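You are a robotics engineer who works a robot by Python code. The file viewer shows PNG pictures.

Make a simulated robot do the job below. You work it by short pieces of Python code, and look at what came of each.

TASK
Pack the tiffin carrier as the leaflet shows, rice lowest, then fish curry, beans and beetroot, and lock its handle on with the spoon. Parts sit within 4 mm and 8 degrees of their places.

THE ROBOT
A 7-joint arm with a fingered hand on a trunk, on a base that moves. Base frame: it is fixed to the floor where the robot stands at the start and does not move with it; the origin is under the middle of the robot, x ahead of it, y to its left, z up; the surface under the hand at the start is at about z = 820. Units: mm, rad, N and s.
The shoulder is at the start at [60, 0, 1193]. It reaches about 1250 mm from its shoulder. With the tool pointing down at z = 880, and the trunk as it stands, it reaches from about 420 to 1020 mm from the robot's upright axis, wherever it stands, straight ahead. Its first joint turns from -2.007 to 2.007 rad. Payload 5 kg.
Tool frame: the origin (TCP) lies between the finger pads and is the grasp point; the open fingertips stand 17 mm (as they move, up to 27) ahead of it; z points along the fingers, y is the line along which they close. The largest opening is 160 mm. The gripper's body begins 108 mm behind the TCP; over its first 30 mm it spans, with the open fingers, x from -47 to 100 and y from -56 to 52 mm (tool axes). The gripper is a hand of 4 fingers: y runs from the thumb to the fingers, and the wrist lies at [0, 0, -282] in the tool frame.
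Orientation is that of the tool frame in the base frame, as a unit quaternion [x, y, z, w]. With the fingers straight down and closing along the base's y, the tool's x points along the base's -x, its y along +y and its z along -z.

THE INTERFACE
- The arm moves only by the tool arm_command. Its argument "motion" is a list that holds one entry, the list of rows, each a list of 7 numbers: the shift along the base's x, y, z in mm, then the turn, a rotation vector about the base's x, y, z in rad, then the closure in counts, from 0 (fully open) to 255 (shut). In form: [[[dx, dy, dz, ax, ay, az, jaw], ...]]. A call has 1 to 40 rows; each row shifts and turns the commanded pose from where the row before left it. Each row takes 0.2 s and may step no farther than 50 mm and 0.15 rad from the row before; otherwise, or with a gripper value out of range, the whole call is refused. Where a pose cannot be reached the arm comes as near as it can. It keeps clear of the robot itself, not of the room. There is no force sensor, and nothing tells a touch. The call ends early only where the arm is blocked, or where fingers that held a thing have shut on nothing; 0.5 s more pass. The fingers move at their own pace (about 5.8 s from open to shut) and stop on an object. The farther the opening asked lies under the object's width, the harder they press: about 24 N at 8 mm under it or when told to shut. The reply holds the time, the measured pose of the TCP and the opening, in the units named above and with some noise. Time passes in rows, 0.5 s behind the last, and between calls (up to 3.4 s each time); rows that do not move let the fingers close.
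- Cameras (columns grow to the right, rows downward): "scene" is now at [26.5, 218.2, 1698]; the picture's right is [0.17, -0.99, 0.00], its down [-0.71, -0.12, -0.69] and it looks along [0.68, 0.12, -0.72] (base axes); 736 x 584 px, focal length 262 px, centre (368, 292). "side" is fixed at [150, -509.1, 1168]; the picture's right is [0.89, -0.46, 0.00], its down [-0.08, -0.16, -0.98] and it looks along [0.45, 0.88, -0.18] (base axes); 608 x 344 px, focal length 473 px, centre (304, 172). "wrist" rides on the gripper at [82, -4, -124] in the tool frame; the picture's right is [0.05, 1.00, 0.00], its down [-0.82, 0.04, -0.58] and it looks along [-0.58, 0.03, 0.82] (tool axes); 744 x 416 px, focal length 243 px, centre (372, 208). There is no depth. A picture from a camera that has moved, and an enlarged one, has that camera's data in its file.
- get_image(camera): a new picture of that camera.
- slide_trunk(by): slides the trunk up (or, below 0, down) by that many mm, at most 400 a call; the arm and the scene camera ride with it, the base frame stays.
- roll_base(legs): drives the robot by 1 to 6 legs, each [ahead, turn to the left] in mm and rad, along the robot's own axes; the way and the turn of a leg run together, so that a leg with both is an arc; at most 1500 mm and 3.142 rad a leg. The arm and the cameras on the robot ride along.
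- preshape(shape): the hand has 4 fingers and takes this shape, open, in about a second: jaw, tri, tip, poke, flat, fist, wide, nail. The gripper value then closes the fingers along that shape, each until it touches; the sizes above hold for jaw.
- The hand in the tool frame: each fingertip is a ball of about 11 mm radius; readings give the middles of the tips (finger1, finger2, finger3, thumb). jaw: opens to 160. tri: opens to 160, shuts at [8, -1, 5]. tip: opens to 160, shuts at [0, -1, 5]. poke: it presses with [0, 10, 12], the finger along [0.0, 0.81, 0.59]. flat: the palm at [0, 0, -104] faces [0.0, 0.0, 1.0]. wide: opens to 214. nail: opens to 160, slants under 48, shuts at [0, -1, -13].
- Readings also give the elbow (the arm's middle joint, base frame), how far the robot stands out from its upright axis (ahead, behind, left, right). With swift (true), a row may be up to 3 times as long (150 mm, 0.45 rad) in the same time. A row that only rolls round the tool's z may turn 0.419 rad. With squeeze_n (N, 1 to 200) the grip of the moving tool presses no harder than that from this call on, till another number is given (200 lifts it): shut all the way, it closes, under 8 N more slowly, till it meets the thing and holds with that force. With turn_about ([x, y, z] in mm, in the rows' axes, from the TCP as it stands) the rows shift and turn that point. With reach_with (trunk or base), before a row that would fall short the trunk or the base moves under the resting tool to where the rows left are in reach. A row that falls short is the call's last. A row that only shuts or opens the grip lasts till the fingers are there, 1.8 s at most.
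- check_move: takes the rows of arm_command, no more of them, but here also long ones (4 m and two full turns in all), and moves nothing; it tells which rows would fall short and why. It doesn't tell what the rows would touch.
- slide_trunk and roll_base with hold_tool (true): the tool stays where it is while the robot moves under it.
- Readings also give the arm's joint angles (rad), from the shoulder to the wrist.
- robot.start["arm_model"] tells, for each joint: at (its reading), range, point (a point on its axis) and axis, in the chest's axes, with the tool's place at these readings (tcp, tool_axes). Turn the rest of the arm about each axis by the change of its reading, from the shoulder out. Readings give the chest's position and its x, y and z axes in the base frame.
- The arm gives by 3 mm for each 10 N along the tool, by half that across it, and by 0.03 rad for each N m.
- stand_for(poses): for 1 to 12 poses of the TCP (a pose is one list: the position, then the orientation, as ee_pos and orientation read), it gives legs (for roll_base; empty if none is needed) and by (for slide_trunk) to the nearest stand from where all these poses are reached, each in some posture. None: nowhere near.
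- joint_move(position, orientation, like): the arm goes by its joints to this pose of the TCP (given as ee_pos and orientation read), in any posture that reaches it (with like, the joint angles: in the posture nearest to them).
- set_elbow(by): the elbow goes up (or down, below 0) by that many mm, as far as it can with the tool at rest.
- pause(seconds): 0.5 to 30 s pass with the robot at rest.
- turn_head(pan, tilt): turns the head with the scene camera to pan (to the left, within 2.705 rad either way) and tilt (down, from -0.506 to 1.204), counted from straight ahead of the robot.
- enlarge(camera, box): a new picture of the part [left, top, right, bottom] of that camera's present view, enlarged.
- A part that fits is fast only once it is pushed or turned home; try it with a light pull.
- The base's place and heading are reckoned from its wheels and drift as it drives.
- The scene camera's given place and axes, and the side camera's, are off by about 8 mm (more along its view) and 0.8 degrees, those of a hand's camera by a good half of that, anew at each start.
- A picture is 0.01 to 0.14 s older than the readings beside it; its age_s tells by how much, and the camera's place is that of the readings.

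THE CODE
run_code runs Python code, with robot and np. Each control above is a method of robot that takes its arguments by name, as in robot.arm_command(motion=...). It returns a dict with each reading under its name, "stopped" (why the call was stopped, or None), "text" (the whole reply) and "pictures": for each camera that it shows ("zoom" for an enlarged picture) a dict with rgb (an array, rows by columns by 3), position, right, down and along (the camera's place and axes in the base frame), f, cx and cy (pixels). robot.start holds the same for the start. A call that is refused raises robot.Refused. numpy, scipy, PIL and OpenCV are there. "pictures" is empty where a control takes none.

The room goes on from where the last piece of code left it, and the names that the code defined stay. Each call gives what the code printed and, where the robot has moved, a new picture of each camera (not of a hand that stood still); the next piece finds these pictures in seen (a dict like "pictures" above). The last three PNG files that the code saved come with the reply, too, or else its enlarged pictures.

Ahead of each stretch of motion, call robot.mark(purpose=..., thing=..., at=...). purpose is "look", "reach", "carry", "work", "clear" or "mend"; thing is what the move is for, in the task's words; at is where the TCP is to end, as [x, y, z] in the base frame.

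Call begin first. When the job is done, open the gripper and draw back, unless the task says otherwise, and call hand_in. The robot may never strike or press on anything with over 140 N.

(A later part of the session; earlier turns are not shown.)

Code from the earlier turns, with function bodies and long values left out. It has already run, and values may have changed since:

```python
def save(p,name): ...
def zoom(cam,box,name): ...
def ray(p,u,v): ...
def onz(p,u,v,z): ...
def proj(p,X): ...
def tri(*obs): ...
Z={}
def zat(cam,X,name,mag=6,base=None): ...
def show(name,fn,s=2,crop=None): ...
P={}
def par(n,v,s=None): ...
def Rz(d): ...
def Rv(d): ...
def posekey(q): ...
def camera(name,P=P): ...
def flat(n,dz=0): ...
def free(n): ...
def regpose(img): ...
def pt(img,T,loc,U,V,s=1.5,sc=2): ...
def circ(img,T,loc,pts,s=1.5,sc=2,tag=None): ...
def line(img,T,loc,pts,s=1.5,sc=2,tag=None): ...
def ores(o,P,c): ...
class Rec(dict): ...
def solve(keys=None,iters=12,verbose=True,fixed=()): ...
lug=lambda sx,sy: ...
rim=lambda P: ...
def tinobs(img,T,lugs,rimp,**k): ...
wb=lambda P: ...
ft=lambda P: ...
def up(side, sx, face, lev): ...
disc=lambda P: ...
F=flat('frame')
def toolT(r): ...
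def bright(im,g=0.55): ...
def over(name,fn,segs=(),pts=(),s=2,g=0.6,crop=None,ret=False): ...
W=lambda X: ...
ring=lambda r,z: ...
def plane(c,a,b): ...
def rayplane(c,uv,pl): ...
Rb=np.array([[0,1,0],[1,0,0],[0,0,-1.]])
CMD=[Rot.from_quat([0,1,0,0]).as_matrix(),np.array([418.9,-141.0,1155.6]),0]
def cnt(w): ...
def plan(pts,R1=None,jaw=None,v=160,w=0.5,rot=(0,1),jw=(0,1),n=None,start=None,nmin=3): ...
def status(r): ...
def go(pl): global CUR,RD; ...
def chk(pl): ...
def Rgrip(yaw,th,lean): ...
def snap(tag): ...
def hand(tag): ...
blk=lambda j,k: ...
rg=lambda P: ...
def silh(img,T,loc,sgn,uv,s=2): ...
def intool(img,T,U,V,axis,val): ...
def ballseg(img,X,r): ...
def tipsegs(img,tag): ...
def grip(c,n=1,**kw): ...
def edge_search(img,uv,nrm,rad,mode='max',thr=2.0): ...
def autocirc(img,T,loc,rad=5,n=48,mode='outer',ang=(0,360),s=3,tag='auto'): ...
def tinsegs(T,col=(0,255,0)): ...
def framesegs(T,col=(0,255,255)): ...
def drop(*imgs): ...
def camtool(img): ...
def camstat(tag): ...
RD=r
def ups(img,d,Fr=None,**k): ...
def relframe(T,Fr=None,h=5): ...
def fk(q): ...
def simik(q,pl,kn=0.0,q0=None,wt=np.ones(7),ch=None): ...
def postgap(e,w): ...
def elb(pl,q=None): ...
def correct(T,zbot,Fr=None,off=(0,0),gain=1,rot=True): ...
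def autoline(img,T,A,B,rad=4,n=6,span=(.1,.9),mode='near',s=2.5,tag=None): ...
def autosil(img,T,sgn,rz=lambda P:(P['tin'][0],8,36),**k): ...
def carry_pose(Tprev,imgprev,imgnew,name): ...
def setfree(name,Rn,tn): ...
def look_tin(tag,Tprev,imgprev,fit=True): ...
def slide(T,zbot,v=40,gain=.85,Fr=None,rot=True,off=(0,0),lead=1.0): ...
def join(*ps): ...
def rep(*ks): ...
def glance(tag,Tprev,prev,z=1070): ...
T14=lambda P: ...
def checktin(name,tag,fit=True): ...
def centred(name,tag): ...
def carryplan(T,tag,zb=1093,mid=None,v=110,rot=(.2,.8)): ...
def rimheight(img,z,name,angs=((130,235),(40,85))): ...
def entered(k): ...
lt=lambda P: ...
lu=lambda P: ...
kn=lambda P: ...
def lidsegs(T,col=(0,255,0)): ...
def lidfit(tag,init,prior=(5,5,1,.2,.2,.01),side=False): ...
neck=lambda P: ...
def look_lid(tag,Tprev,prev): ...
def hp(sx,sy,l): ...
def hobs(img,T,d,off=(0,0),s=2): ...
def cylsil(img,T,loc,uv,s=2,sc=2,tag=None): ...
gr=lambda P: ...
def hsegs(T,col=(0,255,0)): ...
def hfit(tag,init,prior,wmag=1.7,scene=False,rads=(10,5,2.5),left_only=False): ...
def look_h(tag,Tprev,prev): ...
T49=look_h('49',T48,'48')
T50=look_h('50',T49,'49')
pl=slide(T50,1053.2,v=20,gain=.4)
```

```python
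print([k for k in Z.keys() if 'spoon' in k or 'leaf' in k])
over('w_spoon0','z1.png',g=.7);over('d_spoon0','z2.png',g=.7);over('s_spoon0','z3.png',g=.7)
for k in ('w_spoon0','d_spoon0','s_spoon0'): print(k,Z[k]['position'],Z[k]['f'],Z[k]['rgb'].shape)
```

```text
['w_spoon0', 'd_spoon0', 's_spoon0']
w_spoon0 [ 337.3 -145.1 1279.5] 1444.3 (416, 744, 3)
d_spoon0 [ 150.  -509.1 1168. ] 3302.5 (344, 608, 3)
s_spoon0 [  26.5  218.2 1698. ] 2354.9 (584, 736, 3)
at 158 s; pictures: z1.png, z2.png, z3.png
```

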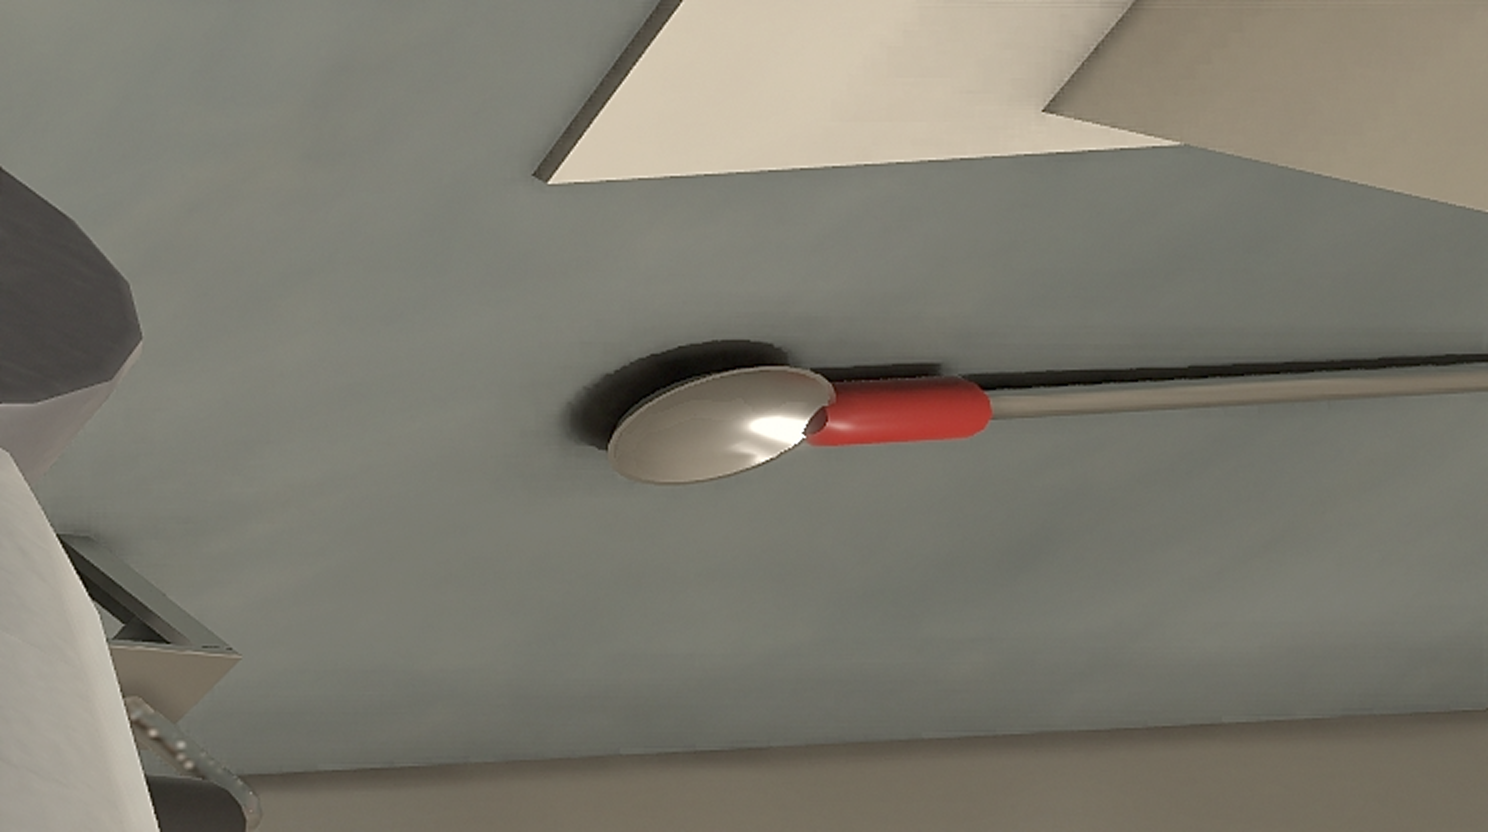

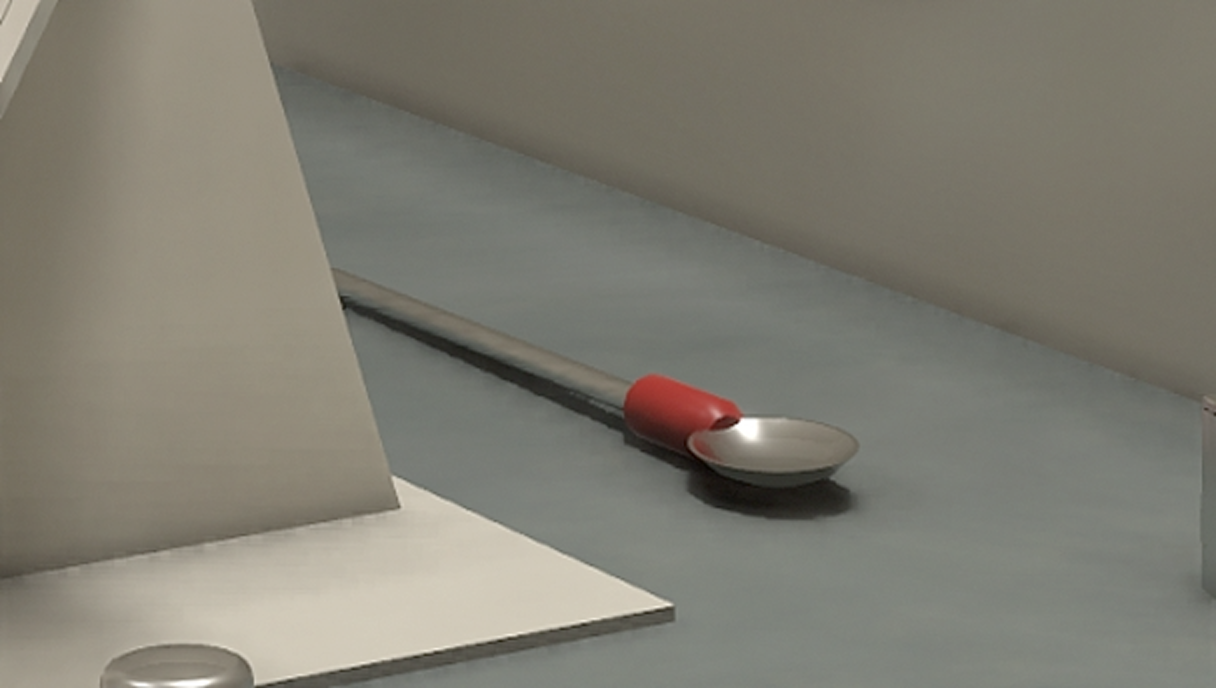

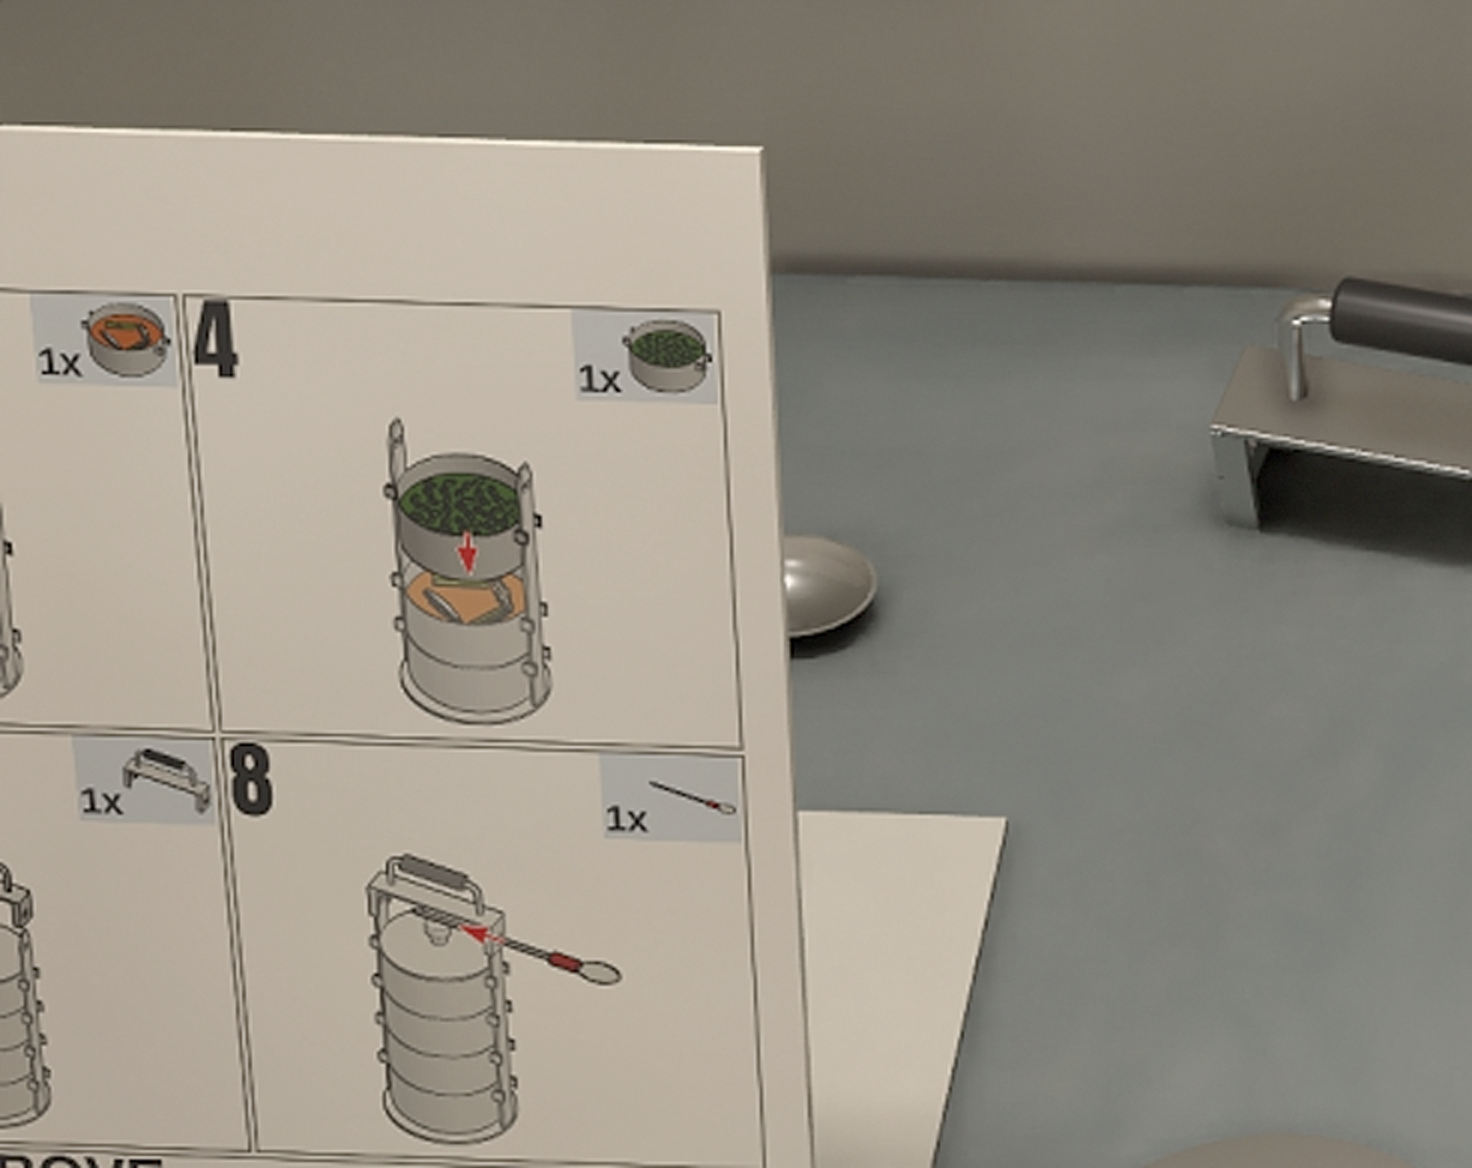

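```python
def zb(cam,box,name):
    r=robot.enlarge(camera=cam,box=box);q=r['pictures']['zoom'];q['cam']=cam
    q['rd']={k:r.get(k) for k in ('ee_pos','orientation','chest position','chest axes','fingertips','joint angles')};Z[name]=q;return q
zb('scene',[240,318,314,377],'s_leafA');over('s_leafA','z1.png',g=.7)
zb('scene',[176,285,290,375],'s_leafB');over('s_leafB','z2.png',g=.7)
zb('scene',[440,200,690,398],'s_shelf');over('s_shelf','z3.png',g=.55)
print({k:np.round(v,1) for k,v in P.items() if not k.startswith('n_') and len(v)<=4})
```

```text
{'zt': array([820.4]), 'frame': array([700.3,   0.3,   7.6]), 'rice': array([324. , 499.7,   7.5]), 'fish': array([659.9, 280.9,   7.4]), 'beans': array([484.2, 290.1,   5.9]), 'beet': array([430.6,  76.3,  79.9]), 'ring': array([  28.9, -190.4]), 'rice3': array([328.9, 431.2,  19.8]), 'lid': array([487.8, 442. ,   0. ]), 'handle': array([719.1, 448.9,  -3.2])}
at 158 s; pictures: z1.png, z2.png, z3.png
```

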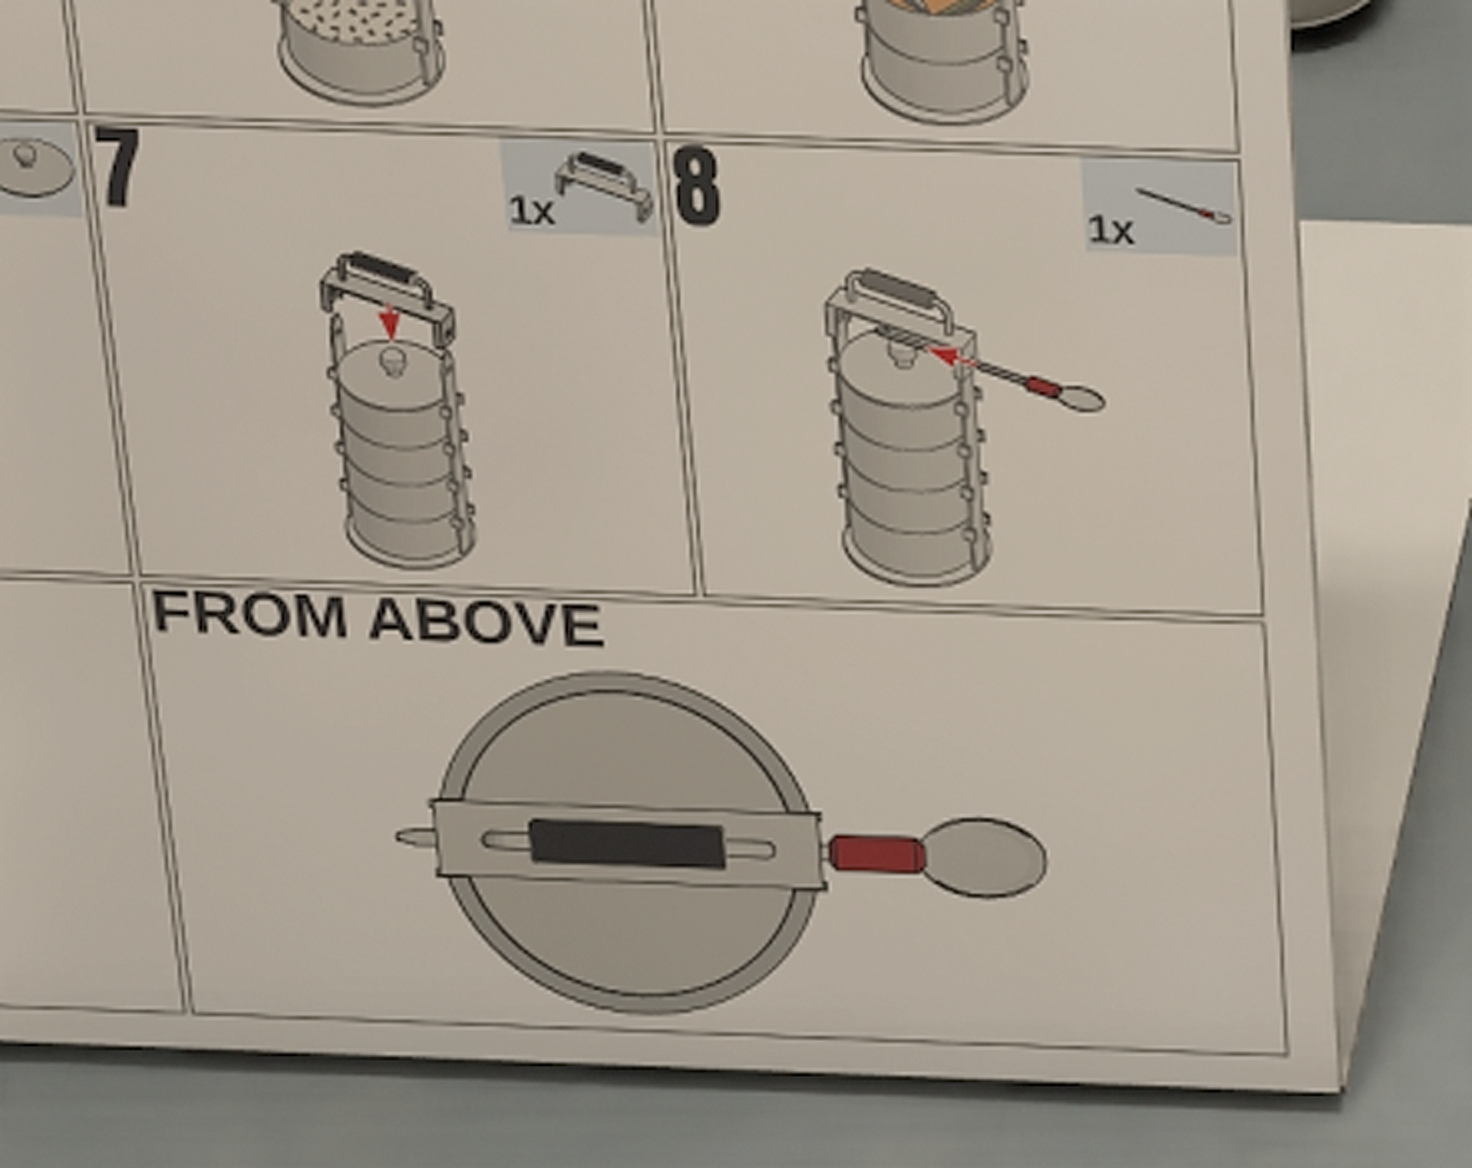

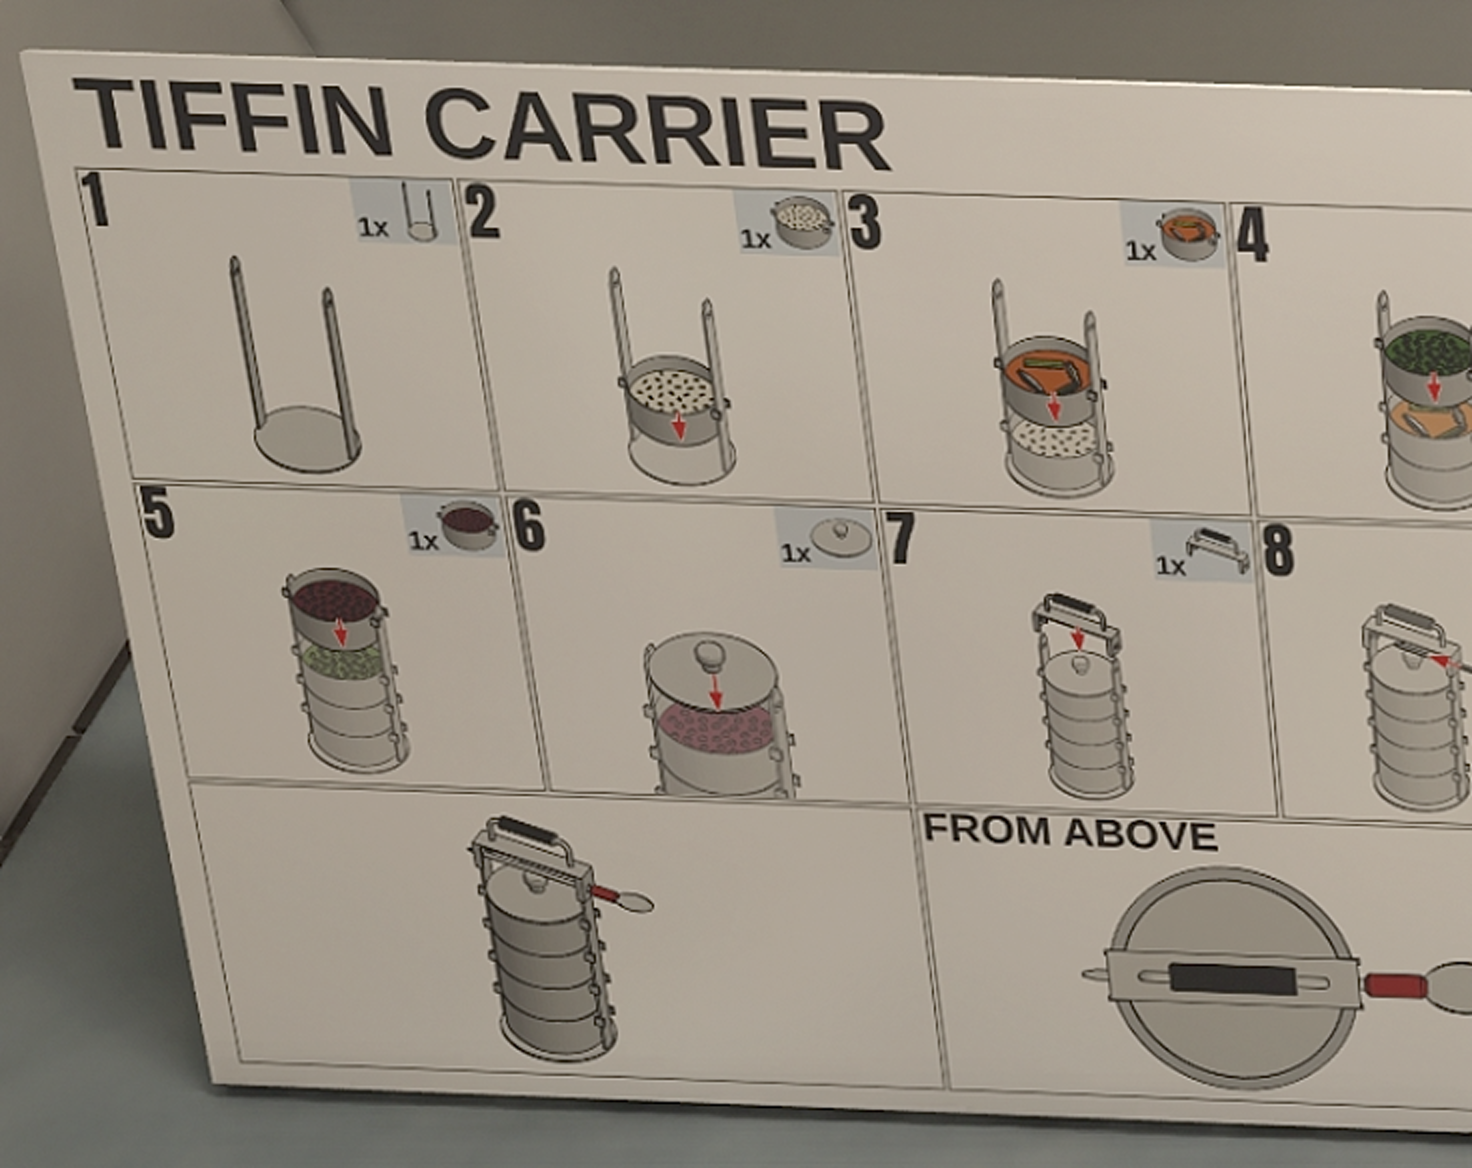

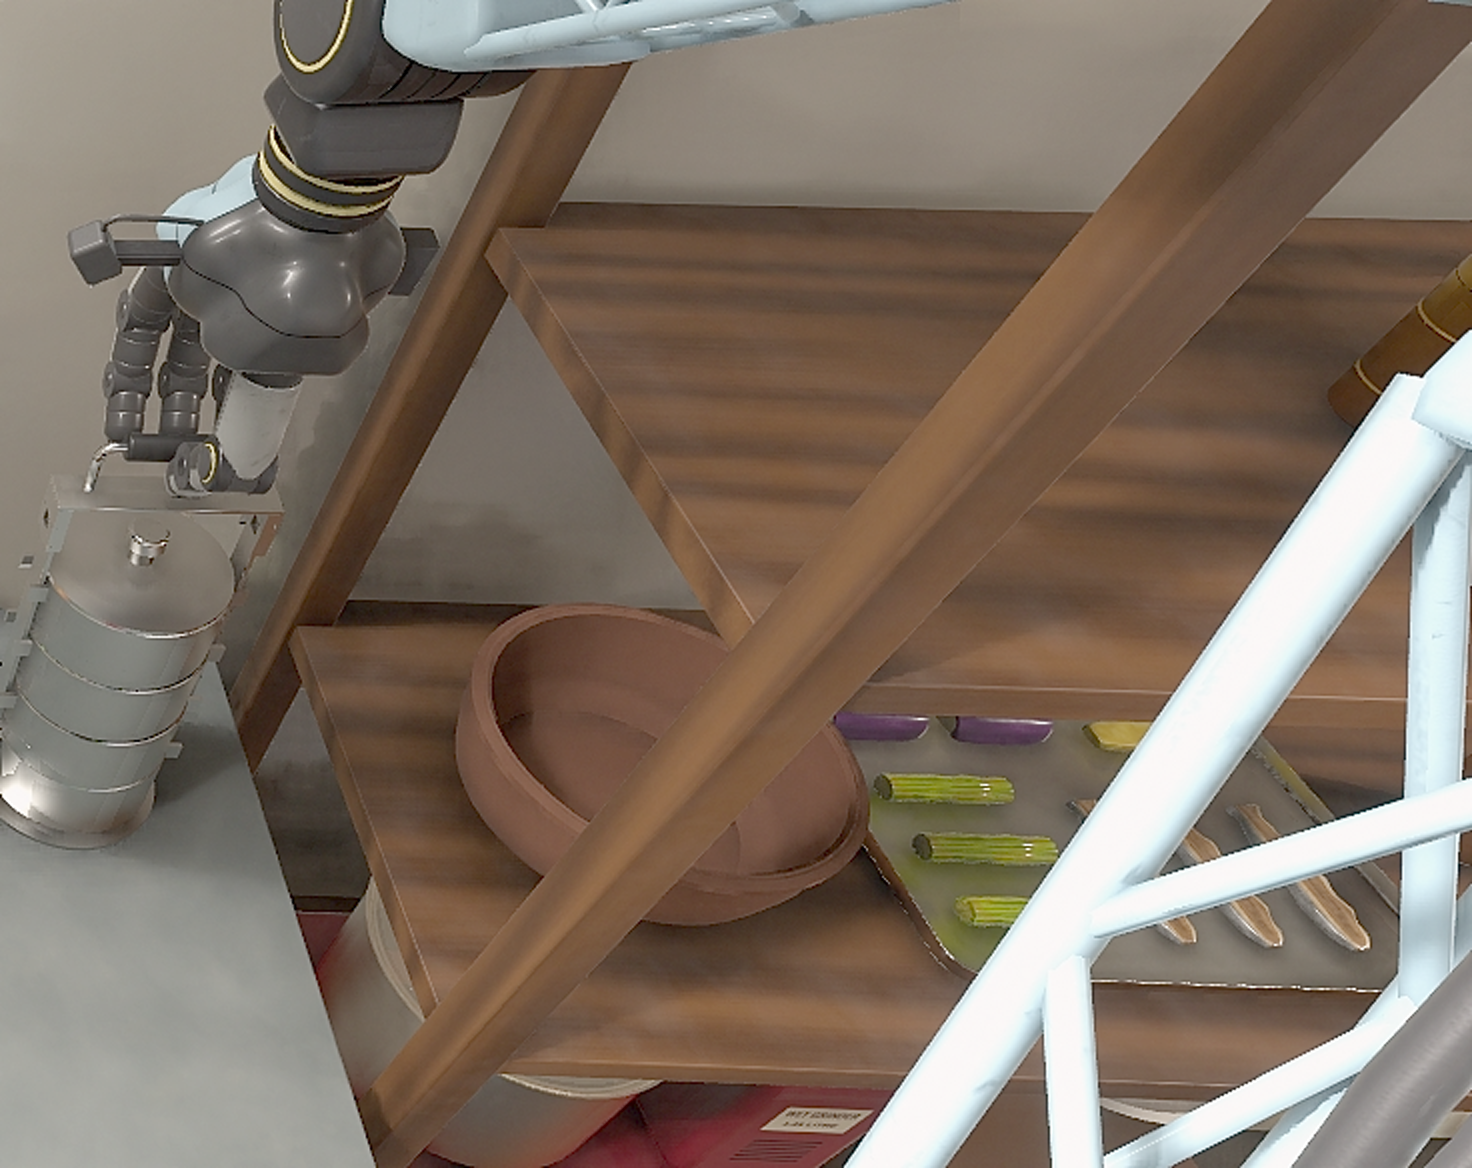

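```python
zb('side',[456,10,608,96],'d_shelf');over('d_shelf','z1.png',g=.55)
zb('wrist',[150,160,520,367],'w_shelf');over('w_shelf','z2.png',g=.55)
zb('side',[190,110,330,250],'d_leaf');over('d_leaf','z3.png',g=.7)
```

```text
at 158 s; pictures: z1.png, z2.png, z3.png
```

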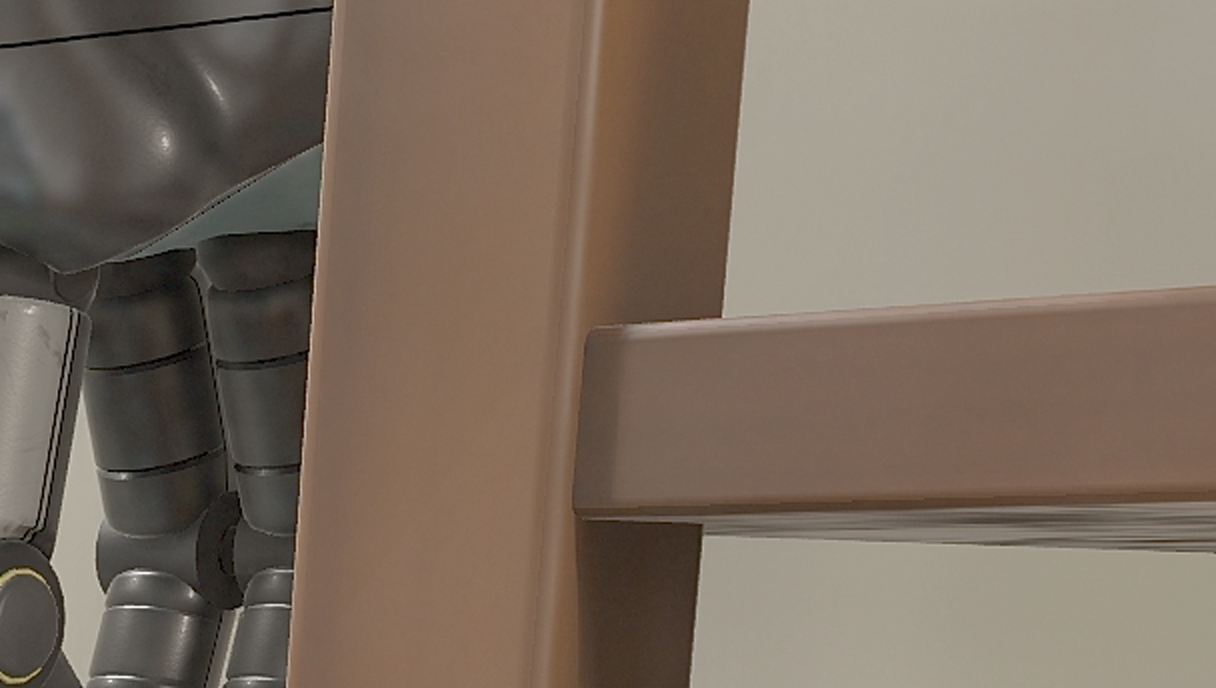

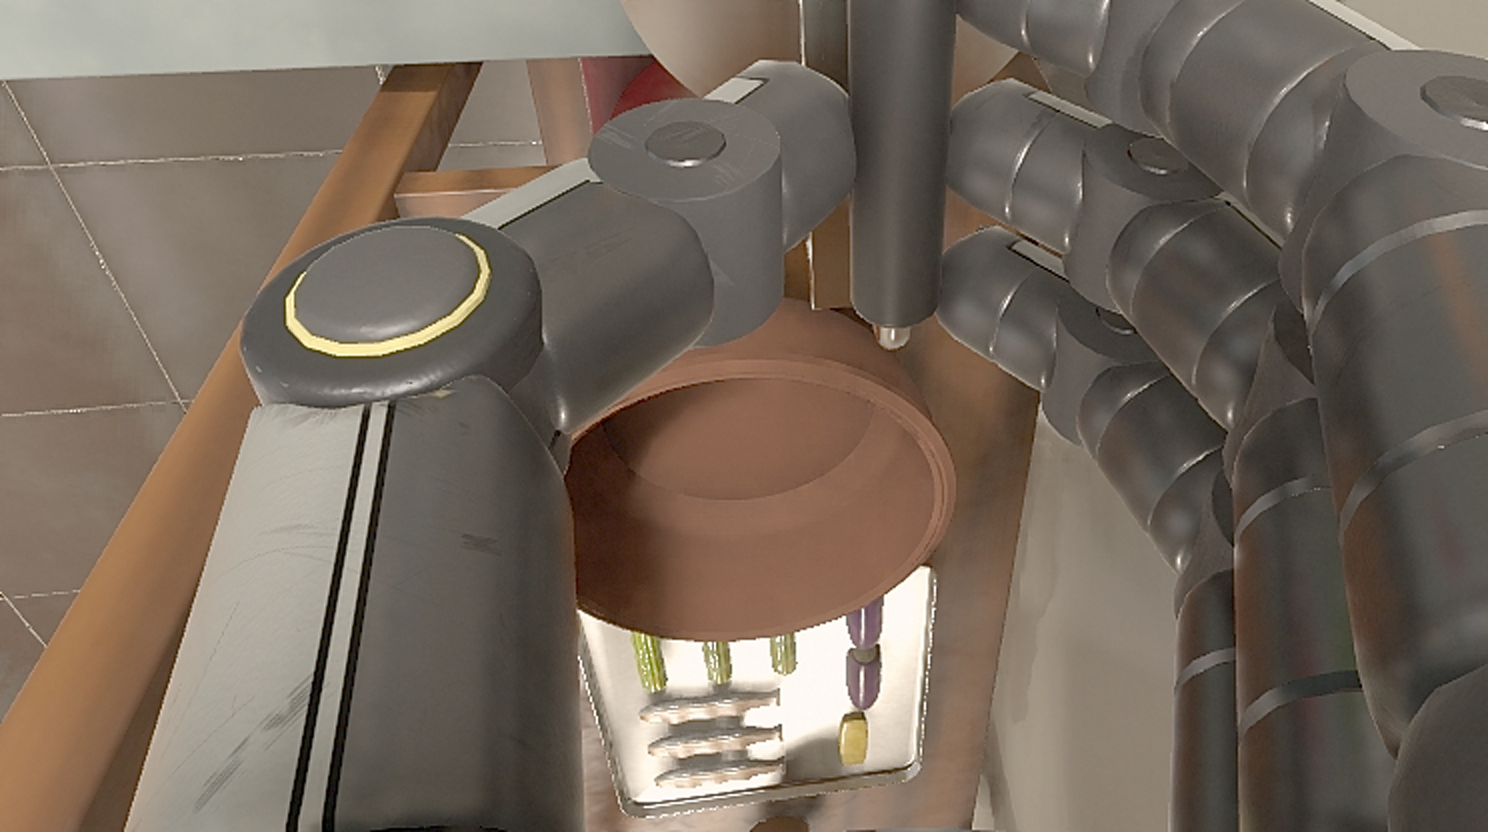

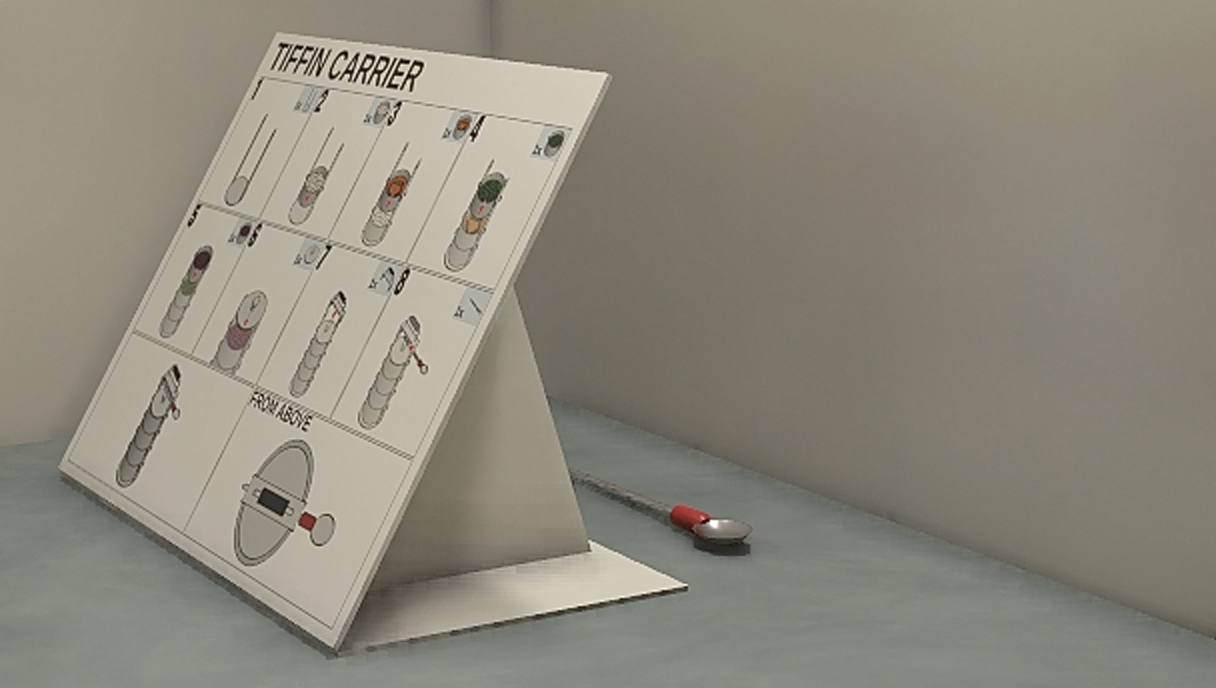

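```python
RF,tF=F(P);tF0=np.array([tF[0],tF[1],0.])
L_=lambda X:(np.array(X)-tF0)@RF
B_=lambda X:np.array(X)@RF.T+tF0
FL=lambda P:(RF,tF0)
# shelf: yl(board left), xf(board front), ztop, zbot, zlow top, xback post front
par('sh',[-183,-205,1230,1200,851,120])
sh=lambda i:(lambda P:P['sh'][i])
line('s_shelf',FL,lambda P:([-100,P['sh'][0],P['sh'][2]],[100,P['sh'][0],P['sh'][2]]),[(499,228),(752,620)])
line('s_shelf',FL,lambda P:([-100,P['sh'][0],P['sh'][3]],[100,P['sh'][0],P['sh'][3]]),[(486,256),(728,645)])
line('s_shelf',FL,lambda P:([P['sh'][1],-200,P['sh'][2]],[P['sh'][1],-400,P['sh'][2]]),[(870,683),(1300,701)])
line('s_shelf',FL,lambda P:([P['sh'][1],-200,P['sh'][3]],[P['sh'][1],-400,P['sh'][3]]),[(840,712),(1280,730)])
line('d_shelf',FL,lambda P:([P['sh'][1],-200,P['sh'][2]],[P['sh'][1],-400,P['sh'][2]]),[(600,325),(1210,286)])
line('d_shelf',FL,lambda P:([P['sh'][1],-200,P['sh'][3]],[P['sh'][1],-400,P['sh'][3]]),[(590,518),(1210,498)])
line('s_shelf',FL,lambda P:([-100,P['sh'][0],P['sh'][4]],[100,P['sh'][0],P['sh'][4]]),[(300,627),(440,1003)])
line('s_shelf',FL,lambda P:([P['sh'][1],-200,P['sh'][4]],[P['sh'][1],-400,P['sh'][4]]),[(520,1061),(900,1071)])
line('w_shelf',FL,lambda P:([-100,P['sh'][0],P['sh'][4]],[100,P['sh'][0],P['sh'][4]]),[(400,195),(510,190)])
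pt('s_shelf',FL,lambda P:[P['sh'][5],P['sh'][0],P['sh'][2]],499,228)
solve(['sh']);rep('sh')
def oz(img,U,V,z): return L_(onz(camera(img),U/2,V/2,z))
```

```text
{'s_shelf': (0.94, 1.7), 'd_shelf': (0.85, 1.3), 'w_shelf': (0.81, 1.1)}
sh [-177.92 -217.22 1200.2  1180.61  860.68  108.12] +- [0.39 0.39 0.11 0.11 0.86 1.27]
at 158 s; pictures: none, as the robot has not moved
```

```python
par('spoon',[662,650,826.5,-1,0,7.4],[20,20,3,1.5,1,5]);SP=free('spoon')
# dims: sleeve r, half-len, stem r, tip y, bowl centre y, bowl a, bowl b, rim z
par('sd',[6,15,2.75,155,-35,21,14,2],[1,1,.5,2,2,1.5,1,2])
sl=lambda P:(P['sd'][0],0,-10,10);stem=lambda P:(P['sd'][2],0,20,140)
cylsil('w_spoon0',SP,sl,[(850,380),(850,444)]);cylsil('w_spoon0',SP,sl,[(945,376),(945,439)])
cylsil('w_spoon0',SP,stem,[(1010,391),(1010,419)]);cylsil('w_spoon0',SP,stem,[(1470,364),(1470,392)])
cylsil('d_spoon0',SP,stem,[(360,276),(350,298)],s=3);cylsil('d_spoon0',SP,stem,[(620,378),(610,404)],s=3)
cylsil('d_spoon0',SP,sl,[(680,384),(657,441)])
def rimpt(img,T,U,V,s=2):
    def loc(P):
        R,t=T(P);d=P['sd'];a=np.linspace(0,2*np.pi,361);E=np.column_stack([d[6]*np.cos(a),d[4]+d[5]*np.sin(a),a*0+d[7]])
        i=np.argmin(np.linalg.norm(proj(camera(img),E[:-1]@R.T+t)-[U/2,V/2],axis=1));return E[i],E[i+1]
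    line(img,T,loc,[(U,V)],s=s)
for uv in [(608,448),(660,484),(790,366),(700,380),(750,466),(836,395)]: rimpt('w_spoon0',SP,*uv)
for uv in [(688,445),(859,445),(775,418),(775,473)]: rimpt('d_spoon0',SP,*uv)
for uv in [(877,585),(805,535),(795,638),(850,620),(855,548)]: rimpt('s_spoon0',SP,*uv)
def endpt(img,T,U,V,y=1,dr=0,dy=0,s=2):
    def loc(P):
        R,t=T(P);d=P['sd'];a=np.linspace(0,2*np.pi,181);E=np.column_stack([(d[0]+dr)*np.cos(a),a*0+y*(d[1]+dy),(d[0]+dr)*np.sin(a)])
        i=np.argmin(np.linalg.norm(proj(camera(img),E[:-1]@R.T+t)-[U/2,V/2],axis=1));return E[i],E[i+1]
    line(img,T,loc,[(U,V)],s=s)
solve(['spoon','sd']);rep('spoon','sd')
def spsegs(T,img,col=(0,255,0)):
    R,t=T(P);d=P['sd'];a=np.linspace(0,2*np.pi,61);S=[np.column_stack([d[6]*np.cos(a),d[4]+d[5]*np.sin(a),a*0+d[7]])]
    for y,r in ((-d[1],d[0]),(d[1],d[0]),(d[3],1.2)): S.append(np.column_stack([r*np.cos(a),a*0+y,r*np.sin(a)]))
    o=R.T@(camera(img)['position']-t)
    for r,y0,y1 in ((d[0],-d[1],d[1]),(d[2],d[1],d[3]-6)):
        for sg in (1,-1):
            b=np.arctan2(o[2],o[0])+sg*np.arccos(r/np.hypot(o[0],o[2]));S.append(np.array([[r*np.cos(b),y,r*np.sin(b)] for y in (y0,y1)]))
    return [(s@R.T+t,col) for s in S]
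for i,k in enumerate(('w_spoon0','d_spoon0')): over(k,'z%d.png'%(i+1),spsegs(SP,k),g=.7)
print('spoon local',L_(P['spoon'][:3]))
c=camera
print('strut foot',L_(tri((c('w_spoon0'),1043/2,110/2),(c('d_spoon0'),400/2,508/2))[0]))
print('base corner',L_(tri((c('w_spoon0'),549/2,184/2),(c('d_spoon0'),674/2,605/2),(c('s_spoon0'),1007/2,818/2))[0]))
print('top right',L_(tri((c('d_leaf'),612/2,76/2),(c('s_spoon0'),763/2,147/2))[0]))
print('top left',L_(tri((c('d_leaf'),277/2,33/2),(c('s_leafB'),22/2,52/2))[0]))
print('wall',oz('w_spoon0',800,746,820.4),oz('w_spoon0',1400,714,820.4),oz('d_leaf',1000,558,820.4),oz('s_spoon0',1000,279,820.4))
print(robot.start['arm_model'])
```

```text
{'w_spoon0': (0.45, 1.0), 'd_spoon0': (0.79, 2.1), 's_spoon0': (0.46, 0.9)}
spoon [662.7  640.55 826.83  -1.16  -1.11   6.01] +- [0.36 2.03 0.34 0.33 0.79 0.36]
sd [  6.22  15.     2.75 155.   -35.1   20.61  15.11   1.89] +- [0.16 1.   0.16 2.   1.99 0.32 0.27 0.32]
spoon local [ 47.06 639.58 826.83]
strut foot [-23.63 626.04 822.94]
base corner [-13.75 543.3  823.02]
top right [ -53.68  543.3  1083.99]
top left [ -54.1   963.89 1084.95]
wall [153.24 695.55 820.4 ] [153.27 820.7  820.4 ] [155.31 499.13 820.4 ] [153.36 575.15 820.4 ]
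{'at': [0.70913, -0.09023, 0.31852, 2.33734, 0.03578, 0.89012, -1.98531], 'range': [[-1.95477, 1.95477], [-0.31416, 2.70526], [-2.56563, 2.56563], [0.03491, 2.56563], [-2.86234, 2.86234], [-2.00713, 2.00713], [-3.00197, 3.00197]], 'point': [[60.0, 0.0, -99.9], [60.0, -0.1, 0.1], [49.7, 8.7, 149.2], [65.7, 12.9, 500.9], [196.0, -42.8, 441.7], [418.9, -140.9, 244.5], [418.9, -140.9, 174.5]], 'axis': [[0.0, 0.0, -1.0], [0.6512, 0.7589, 0.0], [-0.0684, 0.0586, 0.9959], [0.3817, 0.9239, -0.0282], [0.7114, -0.3131, -0.6292], [0.4025, 0.9154, -0.0004], [-0.0001, -0.0004, -1.0]], 'slides': [False, False, False, False, False, False, False], 'tcp': [418.9, -141.0, -37.2], 'tool_axes': [[-1.0, -0.0002, 0.0001], [-0.0002, 1.0, -0.0004], [-0.0001, -0.0004, -1.0]]}
at 158 s; pictures: z1.png, z2.png
```

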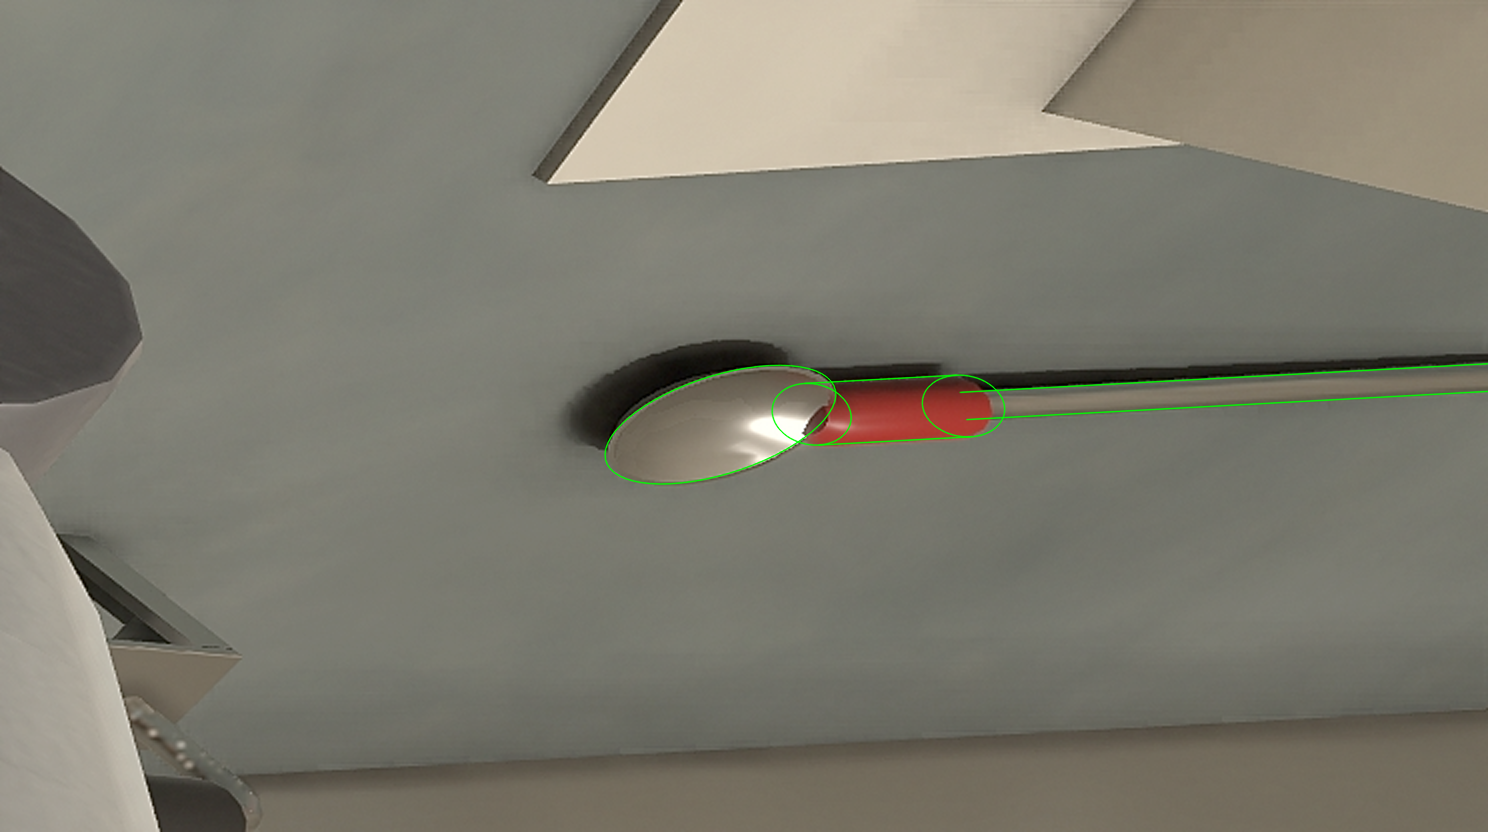

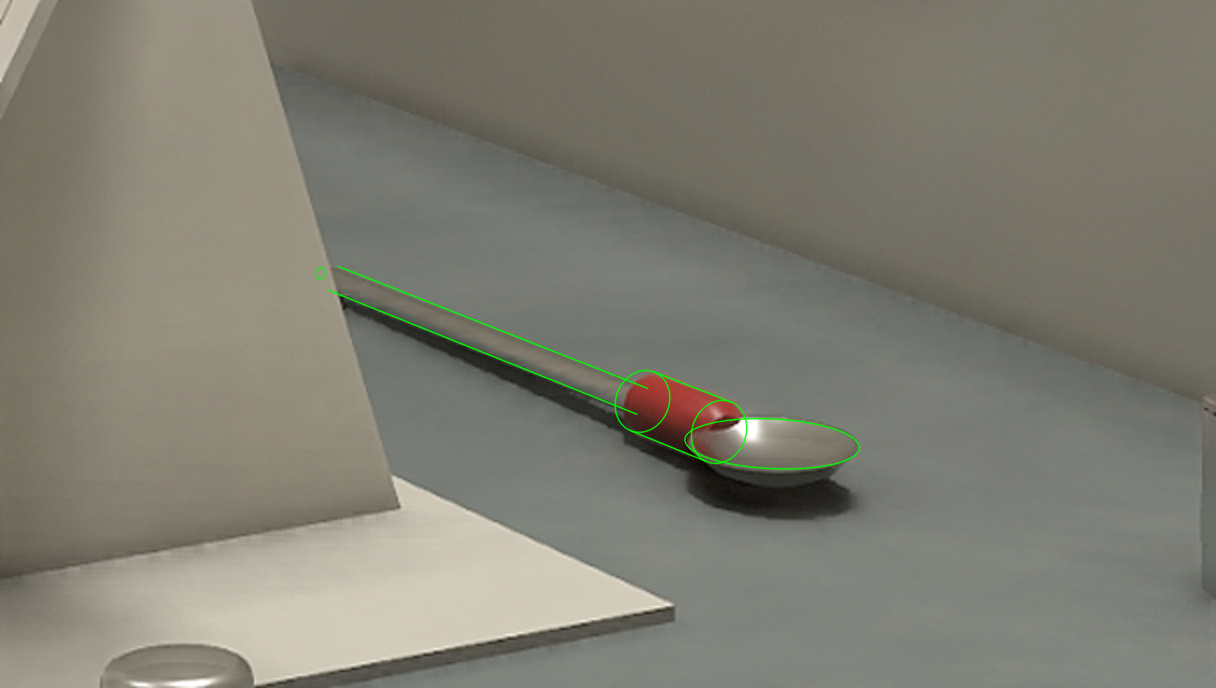

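```python
yawF=P['frame'][2]
def Rsp(yaw,flip,alpha,lean): # alpha: wrist toward local +y ; lean toward robot
    return Rz(yaw)@Rv([0,-lean,0])@Rv([-alpha,0,0])@Rz(flip)@Rb
for sgn in (1,-1):
    a=plan([CMD[1]+[0,0,55],B_([-15,130,1195])],Rsp(yawF,sgn*45,0,4),rot=(.3,1))
    b=plan([B_([-20,330,1195])],Rsp(yawF,sgn*179,-12,0),start=a['end'])
    c_=plan([B_([47,450,1100]),B_([47,640,900]),B_([47,640,830])],Rsp(6,sgn*179,-12,0),start=b['end'])
    q=elb(a);q=elb(b,q);q=elb(c_,q)
    o=simik(RD['joint angles'],join(a,b,c_));print(L_(o[-1][1]),L_(o[-1][2]))
```

```text
n 10 end q [ 0.48  0.39  0.87  1.8  -0.36  1.04 -0.4 ] elbow [ 265.72  -70.89 1646.77] least shelf gap (axis) 149
n 24 end q [ 0.46  0.82  1.42  1.7  -0.7   1.2  -2.19] elbow [ 408.05 -125.99 1532.99] least shelf gap (axis) 119
n 16 end q [-0.3   1.35  0.98  1.17 -1.01  0.95 -1.97] elbow [ 519.05  180.99 1279.85] least shelf gap (axis) 118
[-155.84  202.93 1279.85] [  45.41  581.43 1105.54]
n 10 end q [ 0.25  0.32  0.55  1.8  -0.21  1.01  1.04] elbow [ 250.49  -24.62 1658.2 ] least shelf gap (axis) 149
n 24 end q [-0.25  0.37  0.23  1.7   0.14  1.02  3.38] elbow [ 268.46   62.82 1646.63] least shelf gap (axis) 249
n 16 end q [-0.68  1.12  0.16  1.17  0.03  0.73  3.74] elbow [ 420.67  298.21 1373.31] least shelf gap (axis) 339
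[-237.94  332.09 1373.31] [  45.4   581.41 1105.54]
at 158 s; pictures: none, as the robot has not moved
```

```python
J=cnt(36)
a=plan([CMD[1]+[-3,0,45],B_([-15,90,1205]),B_([-20,310,1150])],Rsp(yawF,80,0,0),jaw=cnt(110),rot=(.25,1),jw=(.1,1),start=[CMD[0],CMD[1],J],v=150,w=.5)
q=elb(a);chk(a)
print(L_(a['pos']).round(0)[:9])
robot.mark(purpose='clear',thing='handle',at=(CMD[1]+[0,0,60]).tolist())
r=grip(J);snap('52')
k='hh52';par(k,P['hh51'],[2,2,2,.6,1,.6]);T52=free(k)
zat('side',B_([0,25,1065]),'d_h52',mag=6);zat('scene',B_([0,0,1070]),'s_h52',mag=8)
over('d_h52','z1.png',hsegs(T52)+framesegs(F),g=.7);over('s_h52','z2.png',hsegs(T52),g=.7,crop=(250,300,1250,950))
```

```text
n 16 end q [ 0.2   0.59  0.96  1.71 -0.53  1.13 -0.61] elbow [ 360.41  -25.69 1595.48] least shelf gap (axis) 149
16 every row is in reach
fingertips at the last pose, as now bent (base frame): [[609.0, 322.0, 1144.0], [639.0, 322.0, 1145.0], [669.0, 321.0, 1145.0], [638.0, 287.0, 1147.0]]
[[   0.    0. 1127.]
 [   0.    0. 1132.]
 [  -1.    3. 1147.]
 [  -4.   13. 1166.]
 [  -7.   33. 1183.]
 [ -10.   58. 1191.]
 [ -12.   85. 1192.]
 [ -14.  111. 1190.]
 [ -15.  138. 1187.]]
t 160.0 stopped None pos [ 700.     0.6 1127.8] err [-0.64 -0.01  0.86] rot err deg [-0.3   0.46 -0.22] w 34.4
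 tips [[30.3, 28.1, 6.7], [0.3, 29.2, 5.6], [-30.5, 29.1, 5.6], [-0.3, -29.5, 5.3]] q [0.534, 0.403, 0.644, 1.88, -0.297, 0.808, 0.136] elbow [268.7, -94.3, 1638.7] chest [-0.4, -0.3, 1195.5]
at 160 s; pictures: scene, wrist, side, z1.png, z2.png
```

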